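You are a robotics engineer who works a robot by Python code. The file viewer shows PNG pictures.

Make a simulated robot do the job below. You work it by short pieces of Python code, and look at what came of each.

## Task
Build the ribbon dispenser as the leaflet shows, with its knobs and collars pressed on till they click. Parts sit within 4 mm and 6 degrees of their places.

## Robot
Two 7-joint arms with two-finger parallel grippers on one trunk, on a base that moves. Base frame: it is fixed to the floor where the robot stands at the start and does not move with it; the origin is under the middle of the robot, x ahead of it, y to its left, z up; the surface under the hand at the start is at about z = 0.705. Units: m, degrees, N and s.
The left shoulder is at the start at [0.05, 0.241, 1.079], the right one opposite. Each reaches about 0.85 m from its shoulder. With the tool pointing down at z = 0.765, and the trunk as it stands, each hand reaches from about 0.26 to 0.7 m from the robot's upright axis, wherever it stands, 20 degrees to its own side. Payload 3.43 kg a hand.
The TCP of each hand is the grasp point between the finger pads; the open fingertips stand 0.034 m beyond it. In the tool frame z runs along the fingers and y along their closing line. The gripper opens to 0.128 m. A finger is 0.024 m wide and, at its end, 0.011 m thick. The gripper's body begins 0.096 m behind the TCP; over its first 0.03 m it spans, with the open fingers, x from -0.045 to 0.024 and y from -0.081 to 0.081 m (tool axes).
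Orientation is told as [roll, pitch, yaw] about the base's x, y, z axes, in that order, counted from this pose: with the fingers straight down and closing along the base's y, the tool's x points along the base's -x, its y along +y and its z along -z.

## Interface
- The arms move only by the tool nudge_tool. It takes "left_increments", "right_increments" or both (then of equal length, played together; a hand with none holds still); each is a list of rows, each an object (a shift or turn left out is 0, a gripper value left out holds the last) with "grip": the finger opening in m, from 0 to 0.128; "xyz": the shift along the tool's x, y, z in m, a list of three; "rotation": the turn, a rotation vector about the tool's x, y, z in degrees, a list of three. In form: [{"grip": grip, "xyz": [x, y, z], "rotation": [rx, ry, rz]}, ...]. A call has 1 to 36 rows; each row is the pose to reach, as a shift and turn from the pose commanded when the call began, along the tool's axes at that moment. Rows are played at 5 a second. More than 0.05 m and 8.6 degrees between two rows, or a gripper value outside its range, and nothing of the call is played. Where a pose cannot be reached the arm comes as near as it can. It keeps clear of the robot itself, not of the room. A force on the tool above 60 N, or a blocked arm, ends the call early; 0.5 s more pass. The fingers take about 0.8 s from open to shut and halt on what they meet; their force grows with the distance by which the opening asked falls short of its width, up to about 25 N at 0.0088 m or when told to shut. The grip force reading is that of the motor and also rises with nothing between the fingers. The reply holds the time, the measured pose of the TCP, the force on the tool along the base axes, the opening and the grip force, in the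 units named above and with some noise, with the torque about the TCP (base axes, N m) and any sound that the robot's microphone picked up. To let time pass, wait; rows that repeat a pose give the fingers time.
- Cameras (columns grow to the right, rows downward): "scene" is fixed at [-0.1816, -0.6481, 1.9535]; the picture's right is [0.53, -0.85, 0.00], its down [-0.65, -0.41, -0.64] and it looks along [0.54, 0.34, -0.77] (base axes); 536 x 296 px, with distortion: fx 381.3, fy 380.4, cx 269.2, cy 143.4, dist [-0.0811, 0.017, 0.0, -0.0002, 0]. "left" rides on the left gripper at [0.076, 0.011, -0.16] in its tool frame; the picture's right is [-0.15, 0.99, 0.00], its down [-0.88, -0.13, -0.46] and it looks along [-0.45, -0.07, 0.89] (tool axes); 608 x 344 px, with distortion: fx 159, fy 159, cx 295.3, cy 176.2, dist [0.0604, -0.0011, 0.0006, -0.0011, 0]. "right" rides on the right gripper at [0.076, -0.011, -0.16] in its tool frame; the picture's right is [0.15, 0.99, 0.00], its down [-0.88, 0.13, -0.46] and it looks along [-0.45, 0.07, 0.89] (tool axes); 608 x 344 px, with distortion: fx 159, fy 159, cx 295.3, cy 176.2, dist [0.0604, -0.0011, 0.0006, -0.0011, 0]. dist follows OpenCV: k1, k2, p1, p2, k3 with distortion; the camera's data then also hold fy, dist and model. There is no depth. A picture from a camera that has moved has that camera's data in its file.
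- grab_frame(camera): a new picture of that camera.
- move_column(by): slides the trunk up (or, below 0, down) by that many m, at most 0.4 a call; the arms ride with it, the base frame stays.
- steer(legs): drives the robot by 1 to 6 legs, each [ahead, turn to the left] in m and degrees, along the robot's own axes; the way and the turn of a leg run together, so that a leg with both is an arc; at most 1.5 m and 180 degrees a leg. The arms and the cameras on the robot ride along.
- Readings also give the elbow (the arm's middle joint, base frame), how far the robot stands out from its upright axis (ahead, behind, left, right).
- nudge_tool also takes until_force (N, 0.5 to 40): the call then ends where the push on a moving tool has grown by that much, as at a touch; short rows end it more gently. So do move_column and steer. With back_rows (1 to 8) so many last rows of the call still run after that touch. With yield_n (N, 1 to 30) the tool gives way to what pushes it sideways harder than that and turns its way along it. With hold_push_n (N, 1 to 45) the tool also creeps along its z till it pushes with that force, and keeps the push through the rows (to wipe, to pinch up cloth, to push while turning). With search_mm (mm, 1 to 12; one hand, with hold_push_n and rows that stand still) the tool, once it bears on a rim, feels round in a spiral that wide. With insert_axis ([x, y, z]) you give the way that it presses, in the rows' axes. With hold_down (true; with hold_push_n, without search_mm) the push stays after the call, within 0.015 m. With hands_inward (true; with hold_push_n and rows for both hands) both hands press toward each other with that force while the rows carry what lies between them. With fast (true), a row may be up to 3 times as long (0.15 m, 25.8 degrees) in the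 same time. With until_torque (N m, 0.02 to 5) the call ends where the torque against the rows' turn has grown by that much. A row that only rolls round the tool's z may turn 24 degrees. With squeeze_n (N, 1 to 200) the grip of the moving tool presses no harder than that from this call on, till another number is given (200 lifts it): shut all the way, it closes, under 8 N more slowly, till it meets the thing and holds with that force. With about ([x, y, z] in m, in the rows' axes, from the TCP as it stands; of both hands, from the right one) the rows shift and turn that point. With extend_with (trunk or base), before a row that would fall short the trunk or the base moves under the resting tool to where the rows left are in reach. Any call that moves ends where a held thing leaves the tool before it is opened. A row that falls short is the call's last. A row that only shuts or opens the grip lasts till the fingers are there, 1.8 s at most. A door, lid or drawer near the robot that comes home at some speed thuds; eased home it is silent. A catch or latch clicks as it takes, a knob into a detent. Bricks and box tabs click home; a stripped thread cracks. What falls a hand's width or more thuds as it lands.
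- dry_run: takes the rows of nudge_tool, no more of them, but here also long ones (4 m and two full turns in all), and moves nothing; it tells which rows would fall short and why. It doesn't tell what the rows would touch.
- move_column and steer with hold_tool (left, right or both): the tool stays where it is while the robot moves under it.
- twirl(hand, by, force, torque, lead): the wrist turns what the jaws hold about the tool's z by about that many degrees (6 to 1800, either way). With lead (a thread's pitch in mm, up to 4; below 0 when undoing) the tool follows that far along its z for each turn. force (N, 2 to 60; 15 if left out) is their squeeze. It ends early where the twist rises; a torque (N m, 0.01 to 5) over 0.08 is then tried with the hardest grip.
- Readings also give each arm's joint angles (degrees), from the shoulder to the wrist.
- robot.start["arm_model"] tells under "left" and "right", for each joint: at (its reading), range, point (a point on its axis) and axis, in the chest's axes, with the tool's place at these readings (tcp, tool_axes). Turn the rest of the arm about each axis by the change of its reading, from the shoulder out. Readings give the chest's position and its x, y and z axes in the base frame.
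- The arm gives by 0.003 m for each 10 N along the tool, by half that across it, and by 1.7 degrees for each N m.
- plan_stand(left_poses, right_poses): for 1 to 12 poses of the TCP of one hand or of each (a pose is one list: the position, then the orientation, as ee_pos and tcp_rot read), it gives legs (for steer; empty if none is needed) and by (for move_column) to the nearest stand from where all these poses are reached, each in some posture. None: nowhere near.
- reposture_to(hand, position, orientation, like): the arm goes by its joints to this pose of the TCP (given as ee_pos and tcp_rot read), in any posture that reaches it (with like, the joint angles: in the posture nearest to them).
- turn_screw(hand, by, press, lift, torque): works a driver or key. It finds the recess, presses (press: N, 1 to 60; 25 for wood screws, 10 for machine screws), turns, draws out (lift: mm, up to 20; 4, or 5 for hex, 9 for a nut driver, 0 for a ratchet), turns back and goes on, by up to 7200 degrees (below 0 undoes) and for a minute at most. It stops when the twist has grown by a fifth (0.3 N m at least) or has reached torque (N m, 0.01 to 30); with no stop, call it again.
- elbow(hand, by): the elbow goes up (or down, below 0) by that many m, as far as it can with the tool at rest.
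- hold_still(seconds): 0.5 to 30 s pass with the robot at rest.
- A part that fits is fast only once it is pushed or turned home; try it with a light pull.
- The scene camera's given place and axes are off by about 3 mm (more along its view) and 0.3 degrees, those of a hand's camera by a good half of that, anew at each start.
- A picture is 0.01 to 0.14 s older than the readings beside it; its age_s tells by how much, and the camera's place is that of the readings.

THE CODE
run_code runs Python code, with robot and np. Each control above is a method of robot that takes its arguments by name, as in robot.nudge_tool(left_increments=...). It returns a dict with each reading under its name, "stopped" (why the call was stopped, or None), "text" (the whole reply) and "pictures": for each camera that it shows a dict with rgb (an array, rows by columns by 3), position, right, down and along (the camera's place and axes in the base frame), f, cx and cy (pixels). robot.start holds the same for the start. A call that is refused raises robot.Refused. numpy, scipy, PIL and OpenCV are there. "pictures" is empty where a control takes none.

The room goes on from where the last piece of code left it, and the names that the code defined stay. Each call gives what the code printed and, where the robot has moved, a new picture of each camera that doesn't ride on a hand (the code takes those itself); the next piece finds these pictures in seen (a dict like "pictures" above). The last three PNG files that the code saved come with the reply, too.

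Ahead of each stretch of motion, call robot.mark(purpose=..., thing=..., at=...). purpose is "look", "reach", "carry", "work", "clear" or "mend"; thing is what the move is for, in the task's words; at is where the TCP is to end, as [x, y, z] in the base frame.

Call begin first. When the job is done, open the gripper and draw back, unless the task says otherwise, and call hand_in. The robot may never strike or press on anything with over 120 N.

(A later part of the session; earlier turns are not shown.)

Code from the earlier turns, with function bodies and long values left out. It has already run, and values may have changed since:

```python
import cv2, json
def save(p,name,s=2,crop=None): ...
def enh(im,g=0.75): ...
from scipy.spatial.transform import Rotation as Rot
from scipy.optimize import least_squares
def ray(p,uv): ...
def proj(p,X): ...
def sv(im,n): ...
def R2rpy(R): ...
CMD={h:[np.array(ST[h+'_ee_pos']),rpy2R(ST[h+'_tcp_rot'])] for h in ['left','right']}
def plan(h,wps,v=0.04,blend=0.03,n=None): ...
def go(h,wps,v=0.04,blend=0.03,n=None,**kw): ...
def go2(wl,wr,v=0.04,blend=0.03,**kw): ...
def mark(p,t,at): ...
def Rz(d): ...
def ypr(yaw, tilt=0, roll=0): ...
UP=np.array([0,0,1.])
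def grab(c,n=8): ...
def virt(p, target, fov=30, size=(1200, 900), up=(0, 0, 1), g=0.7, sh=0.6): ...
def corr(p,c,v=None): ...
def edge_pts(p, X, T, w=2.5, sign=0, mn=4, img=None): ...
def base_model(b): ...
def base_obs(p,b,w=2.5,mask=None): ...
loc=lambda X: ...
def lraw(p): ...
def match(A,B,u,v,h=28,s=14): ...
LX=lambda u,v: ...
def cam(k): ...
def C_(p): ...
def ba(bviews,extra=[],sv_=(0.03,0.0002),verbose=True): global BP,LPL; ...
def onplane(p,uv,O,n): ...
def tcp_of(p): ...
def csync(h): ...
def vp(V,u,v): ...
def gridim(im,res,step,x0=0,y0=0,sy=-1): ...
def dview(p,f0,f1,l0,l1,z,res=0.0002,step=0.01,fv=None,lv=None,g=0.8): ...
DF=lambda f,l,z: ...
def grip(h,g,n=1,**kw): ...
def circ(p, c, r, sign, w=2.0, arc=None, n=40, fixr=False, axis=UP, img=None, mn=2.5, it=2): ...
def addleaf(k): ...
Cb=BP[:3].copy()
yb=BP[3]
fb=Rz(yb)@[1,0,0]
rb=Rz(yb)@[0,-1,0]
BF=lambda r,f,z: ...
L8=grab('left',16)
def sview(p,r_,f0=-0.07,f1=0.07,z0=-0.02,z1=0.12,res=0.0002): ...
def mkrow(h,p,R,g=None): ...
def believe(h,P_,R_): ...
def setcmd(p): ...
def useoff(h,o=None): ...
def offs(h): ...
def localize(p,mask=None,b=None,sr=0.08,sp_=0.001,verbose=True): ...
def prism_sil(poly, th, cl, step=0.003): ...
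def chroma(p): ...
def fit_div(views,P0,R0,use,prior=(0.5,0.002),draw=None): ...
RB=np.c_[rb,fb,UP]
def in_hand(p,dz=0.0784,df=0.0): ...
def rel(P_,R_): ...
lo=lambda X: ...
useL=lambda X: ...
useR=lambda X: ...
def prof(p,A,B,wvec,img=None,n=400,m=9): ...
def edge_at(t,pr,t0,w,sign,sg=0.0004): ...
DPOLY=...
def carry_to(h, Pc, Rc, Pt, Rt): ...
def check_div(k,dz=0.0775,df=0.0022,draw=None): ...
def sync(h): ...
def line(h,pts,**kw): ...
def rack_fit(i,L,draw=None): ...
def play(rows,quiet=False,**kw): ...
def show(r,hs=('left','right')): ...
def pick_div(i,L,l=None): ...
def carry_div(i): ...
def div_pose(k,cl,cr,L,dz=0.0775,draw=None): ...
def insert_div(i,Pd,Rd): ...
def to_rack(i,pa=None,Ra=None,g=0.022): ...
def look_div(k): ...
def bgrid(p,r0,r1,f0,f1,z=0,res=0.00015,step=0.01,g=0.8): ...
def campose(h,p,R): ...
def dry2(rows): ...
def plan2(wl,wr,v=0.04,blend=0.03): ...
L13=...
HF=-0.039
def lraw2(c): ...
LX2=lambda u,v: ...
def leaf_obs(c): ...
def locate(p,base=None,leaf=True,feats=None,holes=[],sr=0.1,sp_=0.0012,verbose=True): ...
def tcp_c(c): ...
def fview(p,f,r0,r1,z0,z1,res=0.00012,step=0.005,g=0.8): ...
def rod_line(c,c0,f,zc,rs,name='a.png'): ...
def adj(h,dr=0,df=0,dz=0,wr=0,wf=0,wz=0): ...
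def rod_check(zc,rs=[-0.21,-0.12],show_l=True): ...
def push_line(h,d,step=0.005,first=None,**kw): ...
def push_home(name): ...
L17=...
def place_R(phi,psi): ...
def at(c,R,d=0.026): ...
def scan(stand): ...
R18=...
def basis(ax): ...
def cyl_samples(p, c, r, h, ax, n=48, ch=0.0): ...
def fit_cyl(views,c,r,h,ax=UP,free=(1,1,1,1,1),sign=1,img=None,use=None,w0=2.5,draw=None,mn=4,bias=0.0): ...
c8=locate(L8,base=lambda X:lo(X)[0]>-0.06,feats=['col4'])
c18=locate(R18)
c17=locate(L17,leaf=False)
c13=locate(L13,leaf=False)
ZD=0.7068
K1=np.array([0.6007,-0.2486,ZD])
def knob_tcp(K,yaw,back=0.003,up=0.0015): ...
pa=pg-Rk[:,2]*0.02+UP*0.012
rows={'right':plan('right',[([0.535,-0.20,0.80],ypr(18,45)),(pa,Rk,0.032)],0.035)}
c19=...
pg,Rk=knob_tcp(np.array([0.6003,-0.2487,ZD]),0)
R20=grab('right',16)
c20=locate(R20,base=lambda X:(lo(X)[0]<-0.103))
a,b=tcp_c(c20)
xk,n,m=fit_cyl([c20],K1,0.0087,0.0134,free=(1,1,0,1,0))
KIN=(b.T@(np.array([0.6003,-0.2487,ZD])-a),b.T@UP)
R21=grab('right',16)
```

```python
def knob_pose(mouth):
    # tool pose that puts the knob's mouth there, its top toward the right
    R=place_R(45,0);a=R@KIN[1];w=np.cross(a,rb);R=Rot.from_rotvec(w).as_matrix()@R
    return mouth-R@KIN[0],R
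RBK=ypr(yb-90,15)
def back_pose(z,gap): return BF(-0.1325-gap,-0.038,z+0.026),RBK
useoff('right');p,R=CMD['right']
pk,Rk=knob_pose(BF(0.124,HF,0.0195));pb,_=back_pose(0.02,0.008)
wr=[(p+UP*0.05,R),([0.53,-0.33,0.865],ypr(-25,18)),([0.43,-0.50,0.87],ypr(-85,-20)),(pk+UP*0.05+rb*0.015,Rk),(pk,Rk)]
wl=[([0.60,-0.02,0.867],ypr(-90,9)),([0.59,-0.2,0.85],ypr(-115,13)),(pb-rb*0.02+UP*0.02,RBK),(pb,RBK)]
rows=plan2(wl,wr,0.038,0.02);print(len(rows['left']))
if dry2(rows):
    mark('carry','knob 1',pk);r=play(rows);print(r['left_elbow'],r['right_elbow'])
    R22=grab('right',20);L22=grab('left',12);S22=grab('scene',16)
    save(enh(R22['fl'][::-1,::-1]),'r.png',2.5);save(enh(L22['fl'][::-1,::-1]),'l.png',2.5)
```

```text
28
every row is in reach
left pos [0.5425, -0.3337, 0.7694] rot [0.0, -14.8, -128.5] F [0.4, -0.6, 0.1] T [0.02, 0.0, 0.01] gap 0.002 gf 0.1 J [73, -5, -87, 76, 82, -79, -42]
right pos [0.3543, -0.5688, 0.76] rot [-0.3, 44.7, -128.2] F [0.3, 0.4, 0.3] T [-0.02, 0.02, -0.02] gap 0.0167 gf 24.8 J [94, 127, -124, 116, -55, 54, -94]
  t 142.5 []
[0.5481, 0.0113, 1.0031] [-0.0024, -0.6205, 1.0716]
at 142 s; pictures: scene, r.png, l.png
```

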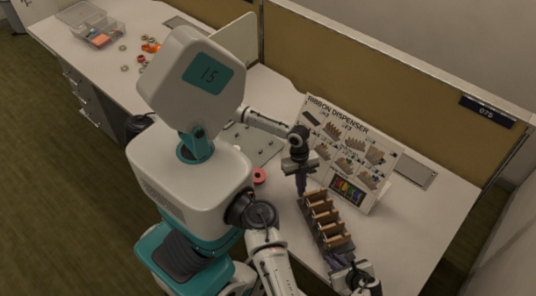

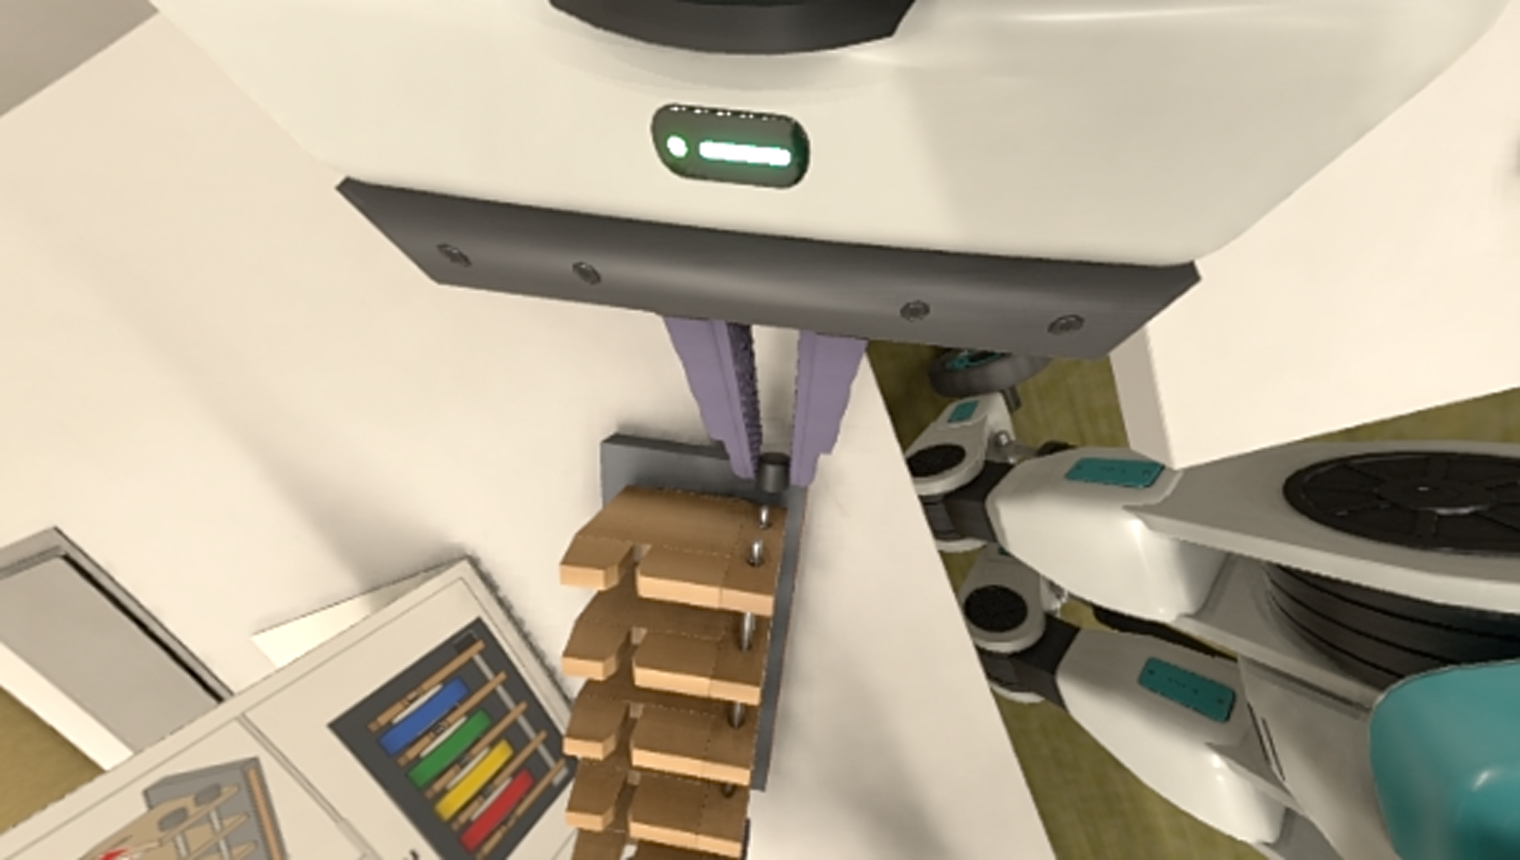

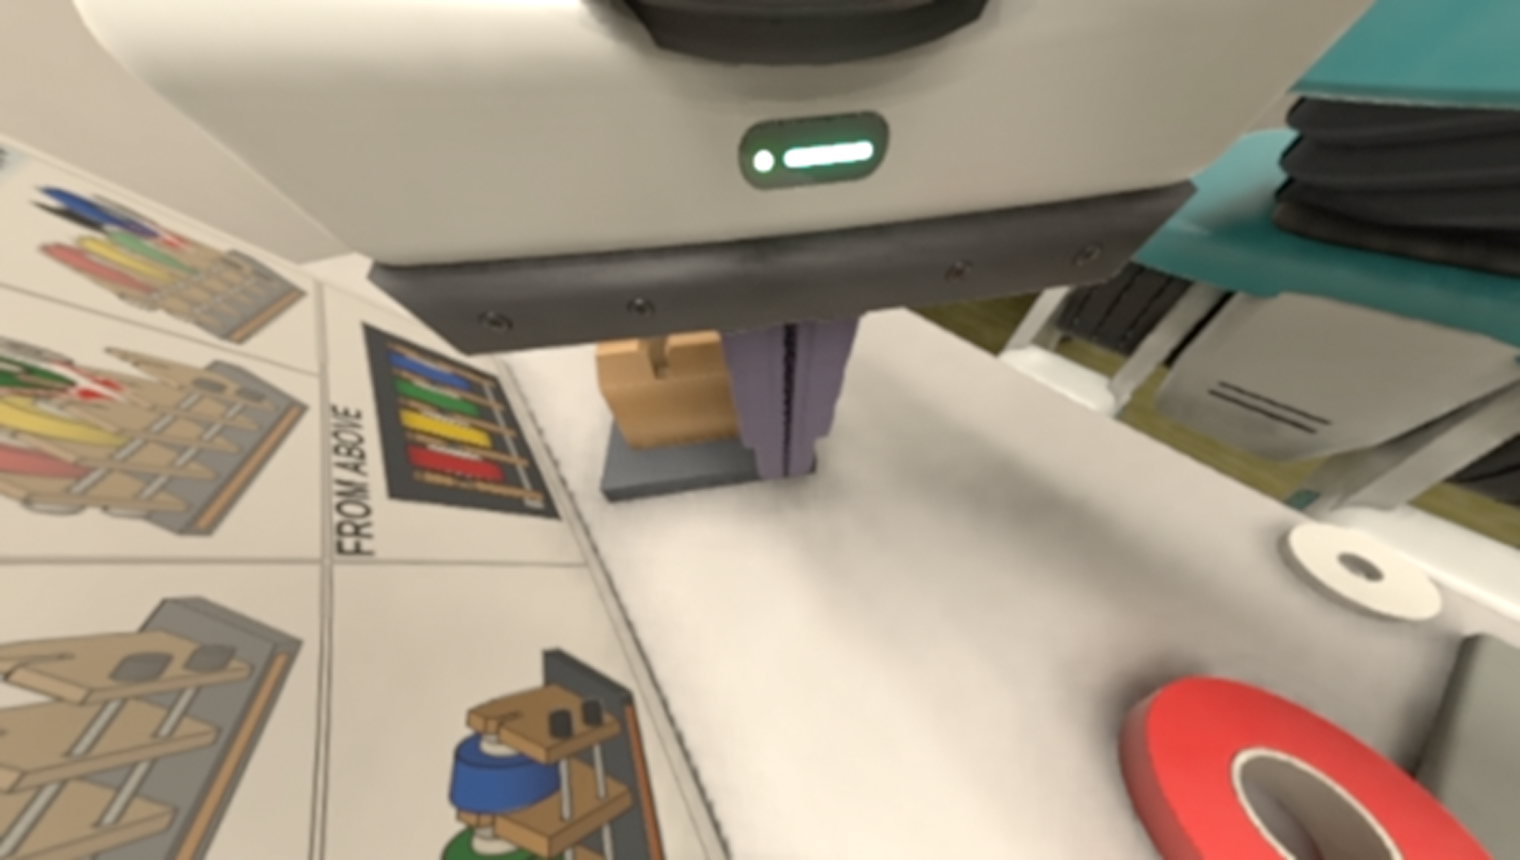

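```python
bmask=lambda X:(lo(X)[0]>0.103)&(lo(X)[1]>-0.01)|((lo(X)[1]<-0.055)&(lo(X)[0]<0.1))|((lo(X)[1]>0.055)&(lo(X)[0]>0.095))
cr=locate(R22,base=bmask);cl=locate(L22,base=lambda X:(lo(X)[0]<-0.103)&(lo(X)[1]>0));cs=locate(S22,base=lambda X:(lo(X)[1]<-0.055),sr=0.03,sp_=0.0005)
def knob_now(c):
    a,b=tcp_c(c);m=a+b@KIN[0];ax=b@KIN[1];print('mouth',((m-Cb)@RB*1000).round(1),'axis',(ax@RB).round(4));return m,ax
m,ax=knob_now(cr);a,b=tcp_c(cl);print('left tcp',((a-Cb)@RB*1000).round(1),R2rpy(b))
def overlay(c,target,fov,items,size=(1000,1000),up=None,g=0.6):
    im,V=virt(c,target,fov,size,up=fb if up is None else up,g=g);im=im.copy()
    for pts,col in items:
        for q in proj(V,pts).reshape(-1,2):
            if np.isfinite(q).all(): cv2.circle(im,tuple(int(round(a)) for a in q),1,col,-1)
    return im
def ring(c,r,ax,n=40):
    e1,e2,ax=basis(ax);a=np.linspace(0,2*np.pi,n,endpoint=False);return np.array(c)+r*(np.outer(np.cos(a),e1)+np.outer(np.sin(a),e2))
def seg(a,b,n=30): return np.linspace(a,b,n)
def div_outline(r_):
    return np.vstack([seg(BF(r_,*DPOLY[i]),BF(r_,*DPOLY[(i+1)%len(DPOLY)]),14) for i in range(len(DPOLY)) if min(DPOLY[i][1],DPOLY[(i+1)%len(DPOLY)][1])>=0]+[seg(BF(r_,-0.025,0),BF(r_,0.025,0),14)])
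def base_outline():
    q=[BF(-0.125,-0.06,0),BF(0.125,-0.06,0),BF(0.125,0.06,0),BF(-0.125,0.06,0)];return np.vstack([seg(q[i],q[(i+1)%4],120) for i in range(4)])
def knob_items(m,ax):
    return [(ring(m,0.0088,ax),(255,0,0)),(ring(m+ax*0.0134,0.0088,ax),(255,0,0))]+[(ring(BF(r_,HF,z),0.003,rb,16),(0,255,0)) for z in (0.0195,0.0495) for r_ in (0.101,0.111)]+[(div_outline(0.101),(0,200,255)),(base_outline(),(0,200,255))]
sv(np.hstack([overlay(cr,BF(0.115,-0.035,0.03),20,knob_items(m,ax),(900,900)),overlay(cr,BF(0.11,0,0.03),50,knob_items(m,ax),(900,900))]),'a.png')
sv(overlay(cs,BF(0.115,-0.035,0.03),5,knob_items(m,ax),(900,900),up=UP),'b.png')
```

```text
locate right 35 [] base pts 24 med 0.36 rot [0.05 0.   0.1 ] shift (r,f,z) [-0.76 -1.87 -1.09]
locate left 82 ['col2'] base pts 1 med 0.3 rot [ 0.01 -0.07  0.09] shift (r,f,z) [ 1.63 -0.22  0.71]
locate scene 232 ['col4', 'red'] base pts 0 med 0.11 rot [ 0.01 -0.    0.02] shift (r,f,z) [0.01 0.01 0.01]
mouth [123.4 -41.6  17.1] axis [ 1.      0.0036 -0.0005]
left tcp [-138.4  -39.5   46.6] [   0.0326  -14.7509 -128.5744]
at 142 s; pictures: a.png, b.png
```

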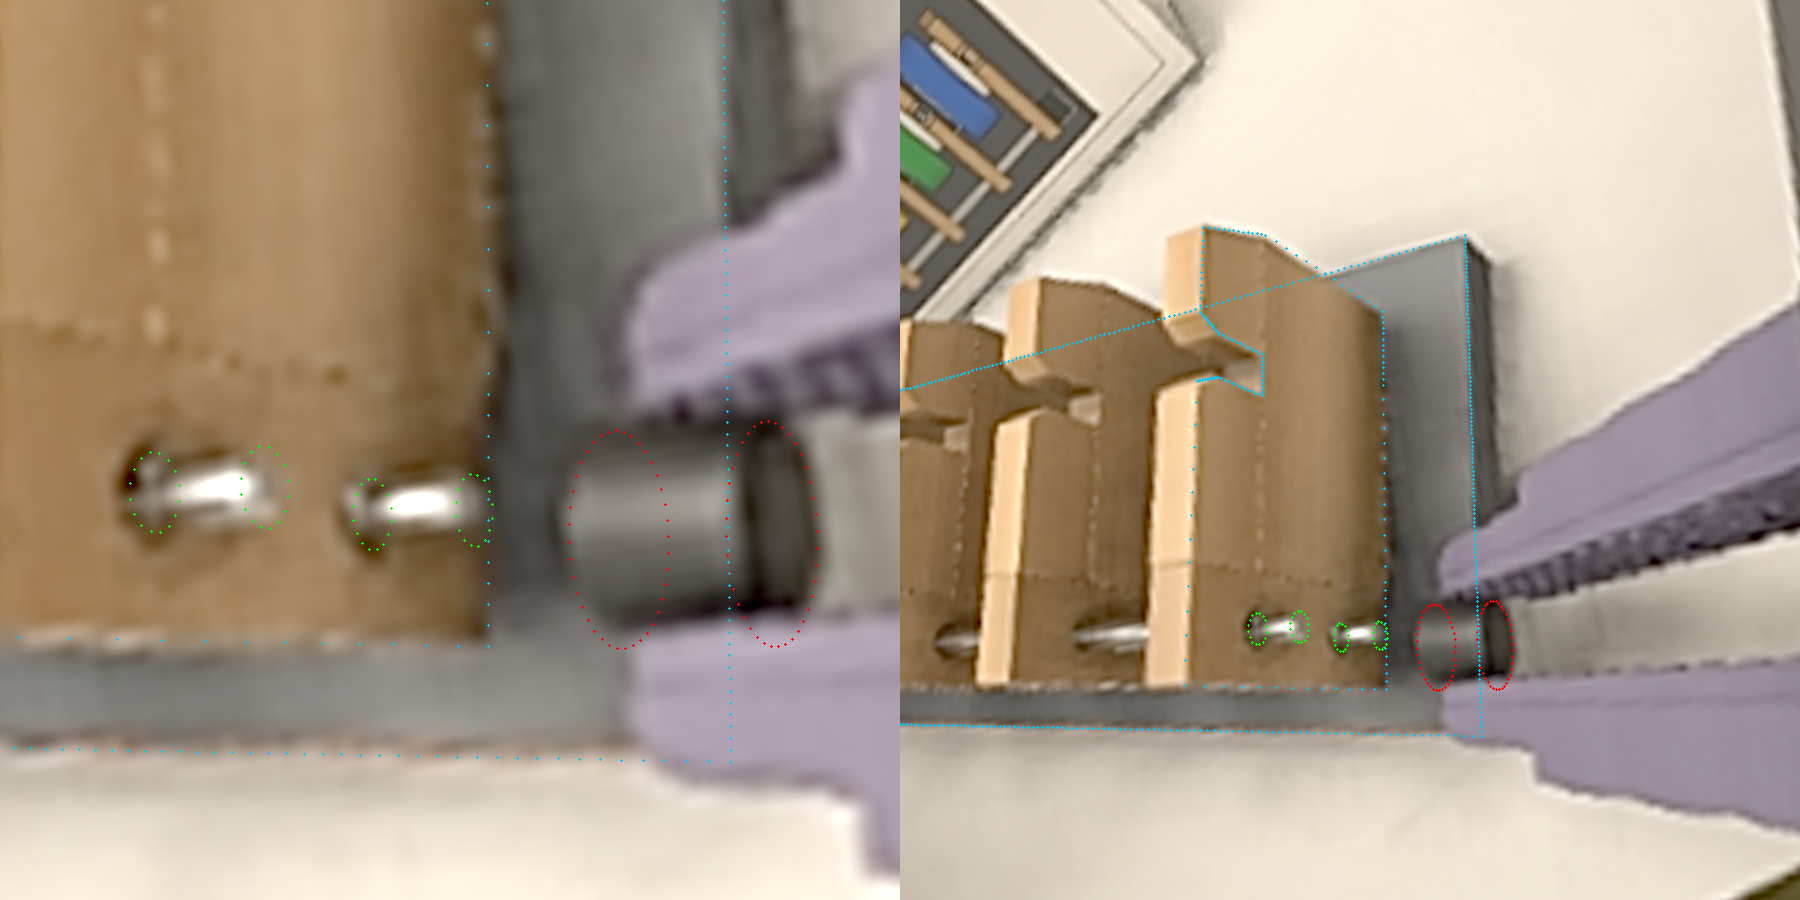

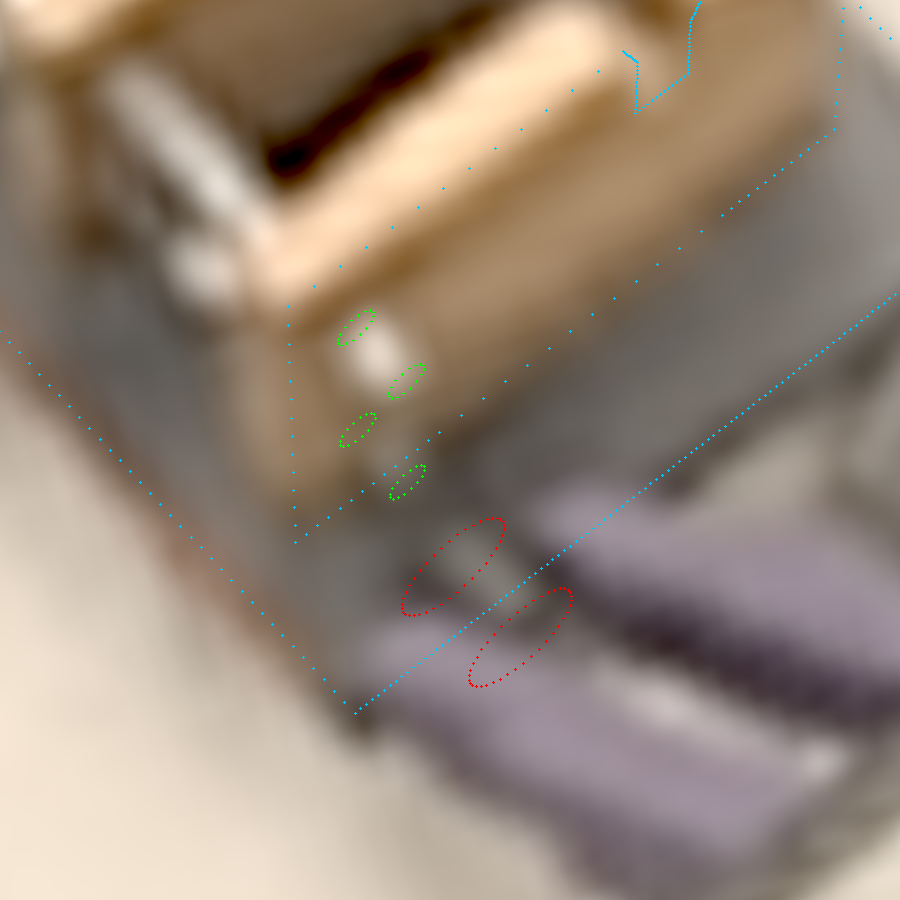

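```python
def disp_model():
    X=[];T=[];N=[];K=[];TY=[]
    def add(x,t,n,k,ty): X.append(x);T.append(t);N.append(n);K.append(k);TY.append(ty)
    for k in range(5):
        rk=-0.096+0.048*k
        for s in (-1,1):
            for f in list(np.linspace(-0.046,0.002,9))+[0.024,0.029,0.034]: add([rk+s*0.005,f,0.07],[0,1,0],[s,0,0],k,0)
        for d in (-0.002,0.002):
            add([rk+d,-0.05,0.07],[1,0,0],[0,-1,0],k,0);add([rk+d,0.038,0.07],[1,0,0],[0,1,0],k,0)
    for z in np.linspace(0.004,0.046,10):
        add([0.101,0.045,z],[0,0,1],[0,1,0],4,1);add([0.101,-0.05,z+0.002],[0,0,1],[0,-1,0],4,1)
    for f in np.linspace(-0.03,0.04,12): add([0.101,f,0],[0,1,0],[0,0,-1],4,1)
    for r_ in np.linspace(0.104,0.122,6): add([r_,0.06,0],[1,0,0],[0,1,0],5,2)
    for r_ in np.linspace(-0.11,0.11,24): add([r_,-0.06,0],[1,0,0],[0,-1,0],5,2)
    for f in np.linspace(-0.005,0.055,12): add([0.125,f,0],[0,1,0],[1,0,0],5,3);add([0.125,f,-0.0165],[0,1,0],[1,0,0],5,2)
    return [np.array(a,float) for a in (X,T,N)]+[np.array(K),np.array(TY)]
DM=disp_model()
def loc_disp(p,mask=None,c0=None,draw=None):
    q=C_(p) if c0 is None else c0;x=np.zeros(6+15);X,T,N,K,TY=DM
    def W(x):
        d=np.r_[x[6:].reshape(5,3),np.zeros((1,3))][K];Y=X.copy();Y[:,0]+=d[:,0]+d[:,2]*X[:,2];Y[:,1]+=d[:,1];return Cb+Y@RB.T
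    for w in (2.2,1.5):
        c=corr(q,x[:6]);Y=W(x);uv=proj(c,Y);t=proj(c,Y+T@RB.T*1e-4)-uv;nn=np.c_[-t[:,1],t[:,0]];sg=np.nan_to_num(np.sign((nn*(proj(c,Y+N@RB.T*1e-4)-uv)).sum(1)),nan=1)
        e,n_,ok,st=edge_pts(c,Y,T@RB.T,w,sg*np.where(TY==2,1,-1),5)
        e2,_,ok2,_=edge_pts(c,Y,T@RB.T,w,-sg,5,chroma(p));k=TY==1;e[k]=e2[k];ok[k]=ok2[k]
        if mask is not None: ok&=mask(X)
        f=lambda x:np.r_[((proj(corr(q,x[:6]),W(x)[ok])-e[ok])*n_[ok]).sum(1)/0.5,x[:6]/np.r_[[np.radians(0.12)]*3,[0.002]*3],x[6:]/np.tile([0.0004,0.0003,0.008],5)]
        s=least_squares(f,x,loss='soft_l1',x_scale=0.001);x=s.x
    c=corr(q,x[:6]);sd=np.sqrt(np.diag(np.linalg.inv(s.jac.T@s.jac)))
    print('disp',ok.sum(),'med',np.median(abs(s.fun)).round(2),'rot',np.degrees(x[:3]).round(2),'shift',((c['position']-q['position'])@RB*1000).round(2),'sd',(sd[3:6]*1000).round(2),'div',(x[6:].reshape(5,3)*[1000,1000,57.3]).round(1).tolist())
    if draw: sv(overlay(c,BF(0.07,0,0.04),70,[(c['position']+ray(c,e[ok]),(0,255,0)),(W(x)[ok],(255,0,0))],(1400,1000)),draw)
    return c
cd=loc_disp(R22,draw='a.png');m,ax=knob_now(cd)
for z in (0.0195,0.0495):
    t,pr=prof(cd,BF(0.106,-0.047,z),BF(0.106,-0.031,z),rb*0.002,chroma(cd));print(z,(edge_at(t,pr,0.005,0.003,-1)+edge_at(t,pr,0.011,0.003,1))/2-0.047)
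sv(bgrid(cd,0.085,0.15,-0.06,-0.02,0.0195,0.00005,0.002,0.6),'b.png')
```

```text
disp 179 med 0.24 rot [ 0.   -0.09  0.29] shift [-0.42 -2.18  0.28] sd [0.58 0.44 0.39] div [[0.0, -0.0, 0.0], [0.0, 0.1, 0.0], [0.0, 0.3, 0.0], [0.0, 0.2, 0.0], [-0.1, -0.4, -0.2]]
mouth [123.9 -42.1  18.4] axis [1.     0.0007 0.0004]
0.0195 -0.03890828701318973
0.0495 -0.03938314945037777
at 142 s; pictures: a.png, b.png
```

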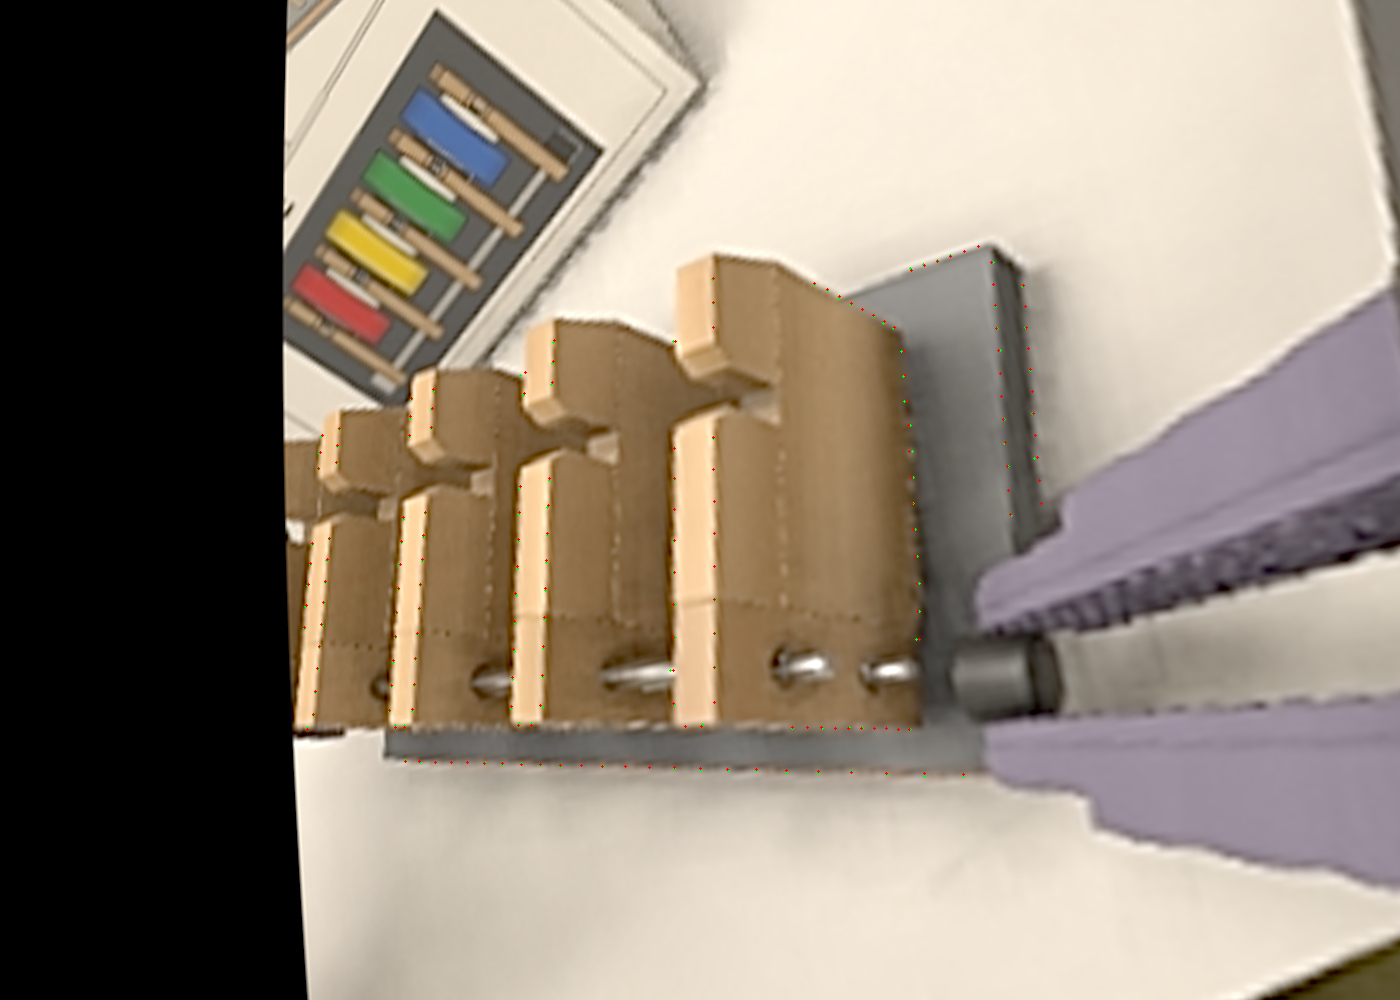

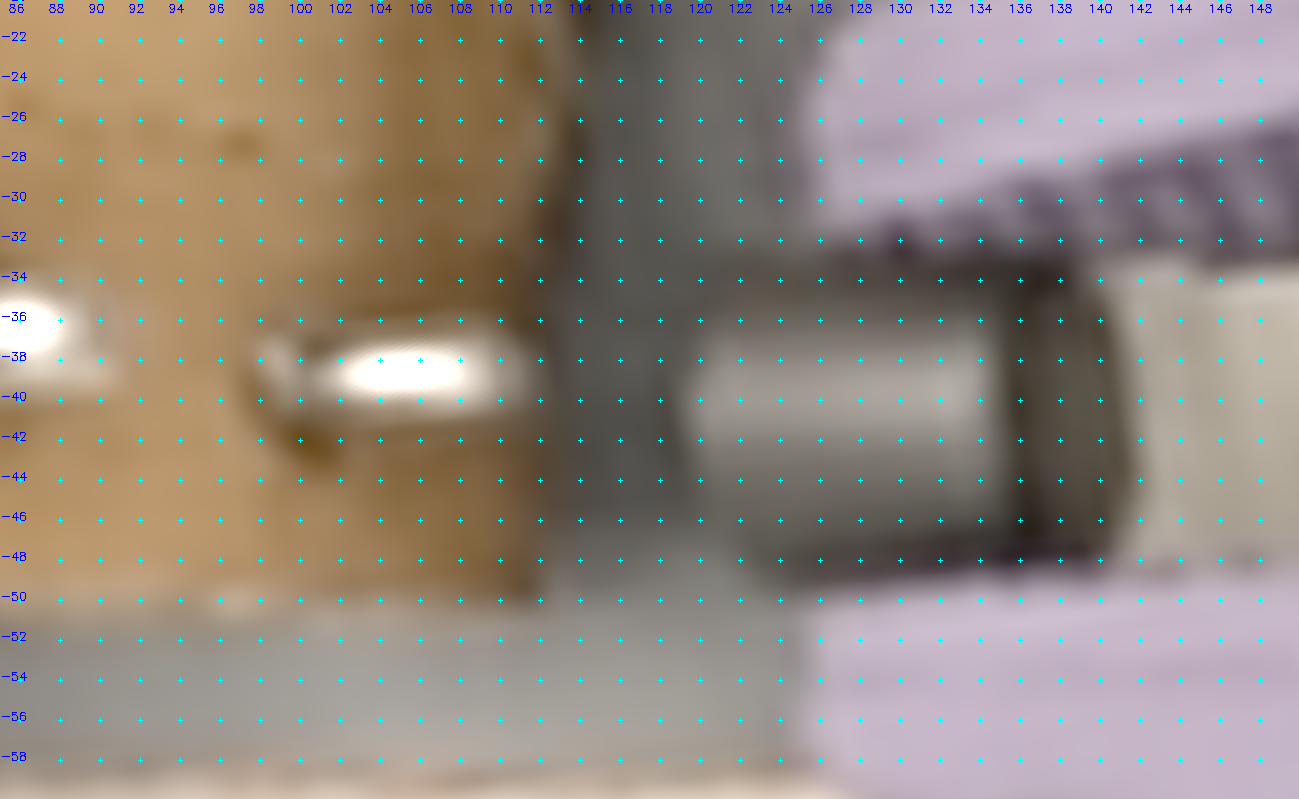

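```python
pl_,Rl_=adj('left',0.0055,0.0005,0);pr_,Rr_=adj('right',-0.0098,0.0030,0.0014)
mark('work','knob 1',pr_-rb*0.012)
r=go2([(pl_,Rl_)],[(pr_,Rr_)],v=0.006)
def knob_check(z,draw='b.png'):
    Rr=grab('right',16);L=grab('left',8);cd=loc_disp(Rr);m,ax=knob_now(cd);cl=locate(L,verbose=False);a,b=tcp_c(cl);print('left tcp',((a-Cb)@RB*1000).round(1))
    sv(bgrid(cd,0.08,0.145,-0.06,-0.02,z,0.00005,0.002,0.6),draw);globals().update(Rlast=Rr,Llast=L,cd=cd,cl=cl);return m
m=knob_check(0.0195)
```

```text
left pos [0.5406, -0.3391, 0.7703] rot [0.0, -14.8, -128.5] F [-1.2, -0.4, -0.3] T [0.01, -0.03, -0.04] gap 0.002 gf 0.1 J [73, -6, -87, 75, 82, -79, -42]
right pos [0.365, -0.5615, 0.7629] rot [-0.4, 44.6, -128.3] F [0.5, 0.6, -0.3] T [0.0, -0.01, 0.02] gap 0.0167 gf 25.2 J [93, 125, -124, 117, -55, 53, -92]
  t 143.3 []
disp 176 med 0.24 rot [ 0.   -0.01  0.15] shift [-0.76 -2.38  0.5 ] sd [0.48 0.45 0.39] div [[0.0, 0.0, -0.0], [-0.0, 0.3, -0.1], [-0.0, 0.3, -0.0], [0.0, 0.2, 0.1], [-0.0, -0.4, -0.2]]
mouth [113.8 -38.1  20.4] axis [1.     0.0025 0.0024]
left tcp [-134.2  -39.    46.6]
at 143 s; pictures: scene, b.png
```

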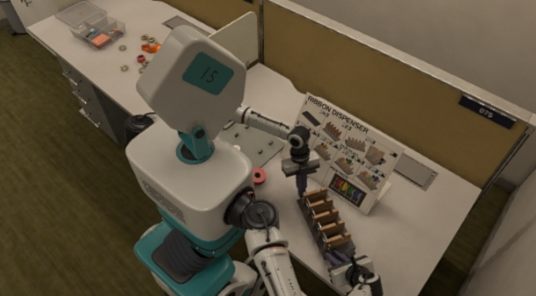

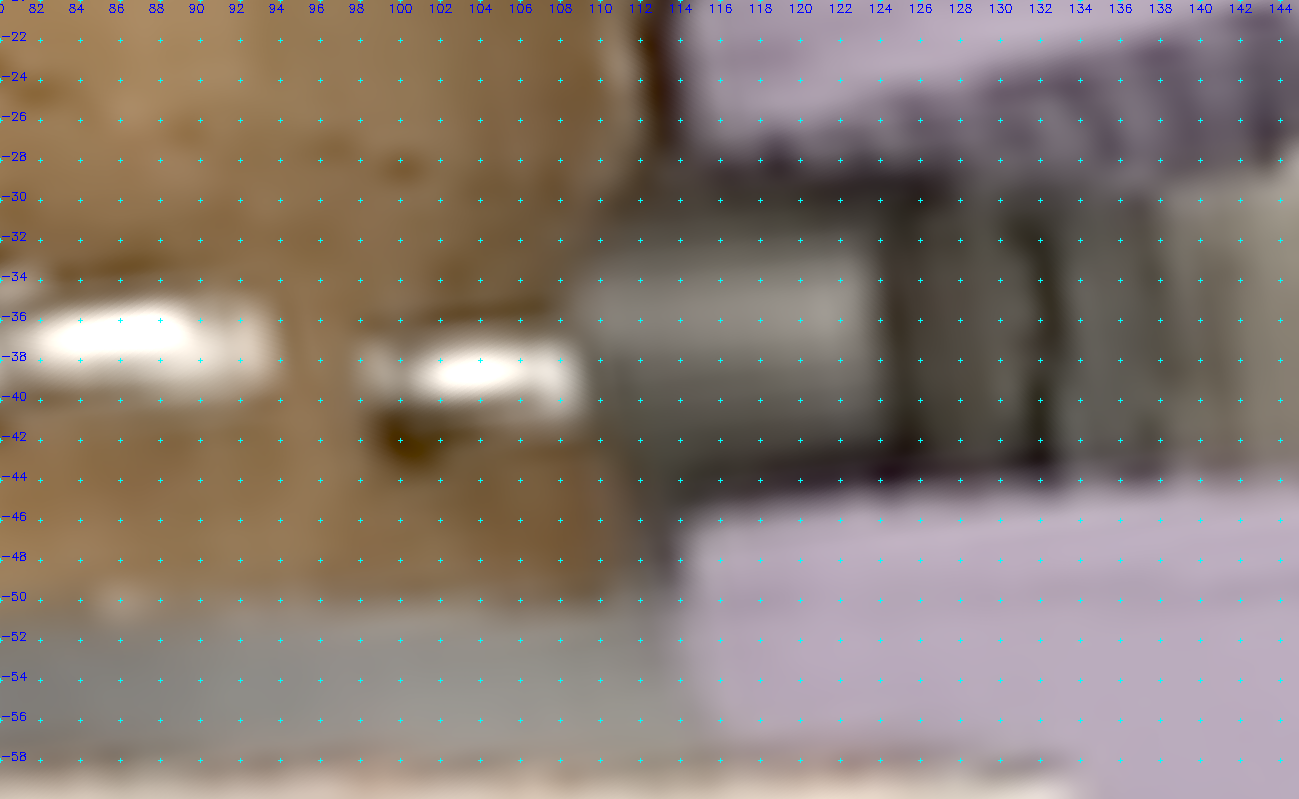

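```python
pl_,Rl_=adj('left',0.0018,0,0);pr_,Rr_=adj('right',0,-0.0008,-0.0004);n=7
r=play({'left':[(pl_,Rl_,None)]*n,'right':[(pr_-rb*0.0018*k,Rr_,None) for k in range(n)]},until_force=6)
print('Fl',np.array(r['left_force'])@RB,'Fr',np.array(r['right_force'])@RB)
m=knob_check(0.0195)
```

```text
left pos [0.5398, -0.3395, 0.7694] rot [0.0, -14.8, -128.5] F [0.1, 1.1, -0.1] T [0.0, 0.0, 0.01] gap 0.002 gf 0.1 J [73, -6, -87, 75, 82, -79, -42]
right pos [0.3709, -0.5531, 0.761] rot [-0.3, 44.7, -128.4] F [-0.2, -0.4, 0.7] T [-0.02, 0.03, 0.0] gap 0.0167 gf 25.4 J [93, 124, -125, 118, -56, 51, -90]
  t 145.0 []
Fl [-0.9242 -0.6049 -0.1   ] Fr [0.4377 0.0917 0.7   ]
disp 164 med 0.24 rot [-0.07 -0.02  0.09] shift [-0.19 -1.78  0.3 ] sd [0.45 0.48 0.38] div [[-0.1, -0.0, -0.1], [0.0, 0.3, 0.0], [0.1, 0.3, 0.1], [0.1, 0.2, 0.1], [-0.2, 0.2, -0.0]]
mouth [103.5 -38.8  20. ] axis [1.     0.0008 0.0018]
left tcp [-132.8  -38.4   46.6]
at 145 s; pictures: scene, b.png
```

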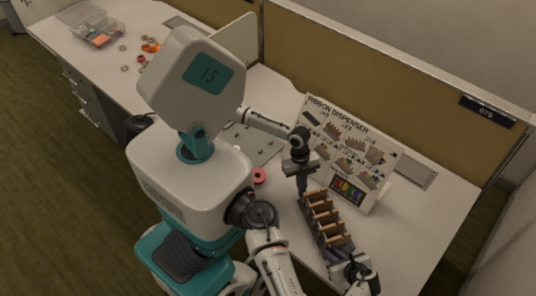

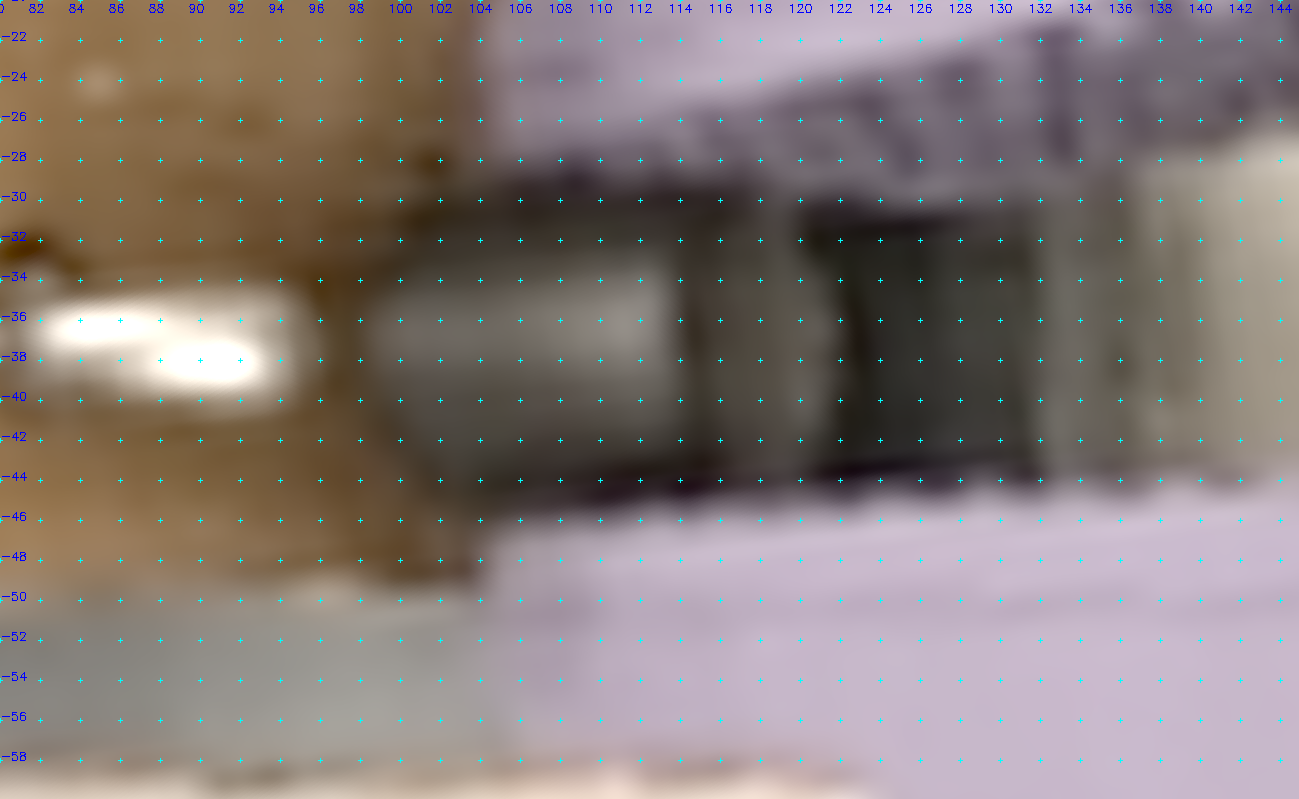

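```python
def squeeze(dr,dl,n,force):
    pl_,Rl_=CMD['left'];pr_,Rr_=CMD['right']
    r=play({'left':[(pl_+rb*dl*(k+1)/n,Rl_,None) for k in range(n)],'right':[(pr_+(-rb-UP*0.2)*dr*(k+1)/n,Rr_,None) for k in range(n)]},until_force=force)
    print('Fl',(np.array(r['left_force'])@RB).round(1),'Fr',(np.array(r['right_force'])@RB).round(1),'cmd moved',((CMD['left'][0]-pl_)@rb*1000).round(1),((CMD['right'][0]-pr_)@rb*1000).round(1));return r
K0={h:(CMD[h][0].copy(),CMD[h][1].copy()) for h in CMD}
r=squeeze(0.0055,0.003,6,22)
m=knob_check(0.0195)
```

```text
left pos [0.5399, -0.339, 0.7691] rot [0.2, -14.2, -128.5] F [5.2, 5.6, -0.2] T [0.17, -0.16, -0.01] gap 0.002 gf 0.1 J [73, -6, -87, 75, 82, -79, -42]
right pos [0.3728, -0.5534, 0.7613] rot [-0.5, 44.5, -128.3] F [-8.8, -6.7, 4.0] T [-0.04, 0.07, 0.09] gap 0.0167 gf 25.0 J [93, 124, -125, 118, -56, 50, -90]
  t 146.4 ['heard: snap']
Fl [-7.6  0.6 -0.2] Fr [10.7 -2.7  4. ] cmd moved 3.0 -5.5
disp 162 med 0.23 rot [-0.    0.02  0.1 ] shift [-0.65 -2.79  0.48] sd [0.47 0.44 0.37] div [[-0.0, -0.0, -0.1], [0.0, 0.3, 0.0], [0.0, 0.2, 0.1], [0.0, 0.2, 0.1], [-0.2, 0.3, -0.2]]
mouth [101.4 -38.6  20.1] axis [1.     0.0015 0.0039]
left tcp [-133.4  -38.6   46.3]
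at 146 s; pictures: scene, b.png
```

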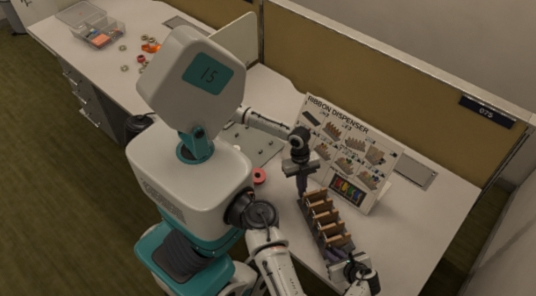

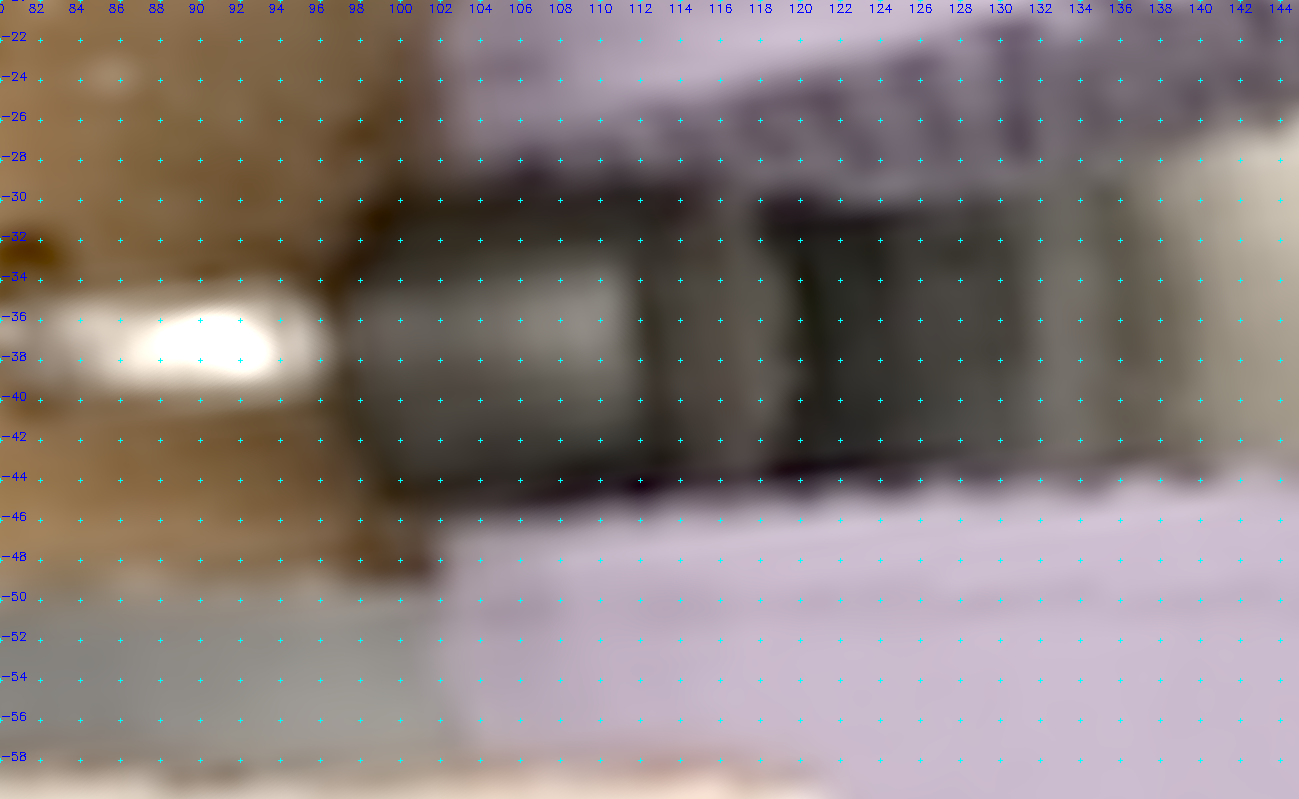

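```python
def pull_test(z,d=0.0032):
    pl_,Rl_=CMD['left'];pr_,Rr_=CMD['right'];home=K0['right'][0]-rb*0.002
    r=play({'left':[(pl_-rb*0.005*(k+1),Rl_,None) for k in range(4)],'right':[(q,Rr_,None) for q in (home,home+rb*d/2,home+rb*d,home+rb*d)]})
    print('Fl',(np.array(r['left_force'])@RB).round(1),'Fr',(np.array(r['right_force'])@RB).round(1));return home
mark('work','knob 1',CMD['right'][0]+rb*0.006)
home=pull_test(0.0195)
m=knob_check(0.0195)
sv(overlay(cd,BF(0.0,0,0.04),70,[(DM[0]@RB.T+Cb,(255,0,0))],(1300,900)),'a.png')
```

```text
left pos [0.5481, -0.3254, 0.7704] rot [0.3, -14.9, -128.6] F [0.8, 0.6, 0.4] T [-0.01, 0.02, 0.02] gap 0.002 gf 0.1 J [73, -4, -86, 76, 82, -80, -43]
right pos [0.3719, -0.5537, 0.7624] rot [-0.5, 44.6, -128.0] F [-1.0, 2.1, -0.6] T [0.03, 0.04, 0.08] gap 0.0167 gf 25.4 J [93, 124, -124, 118, -56, 51, -90]
  t 147.5 []
Fl [-1.   0.3  0.4] Fr [-1.  -2.1 -0.6]
disp 169 med 0.24 rot [-0.08 -0.02  0.13] shift [-1.4  -2.01  1.11] sd [0.46 0.5  0.39] div [[-0.1, -0.0, -0.1], [-0.0, 0.3, -0.0], [-0.0, 0.2, -0.0], [0.0, 0.2, 0.0], [0.1, 0.3, 0.4]]
mouth [103.5 -38.7  20.8] axis [1.     0.004  0.0028]
left tcp [-150.2  -39.    47.1]
at 148 s; pictures: scene, b.png, a.png
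```

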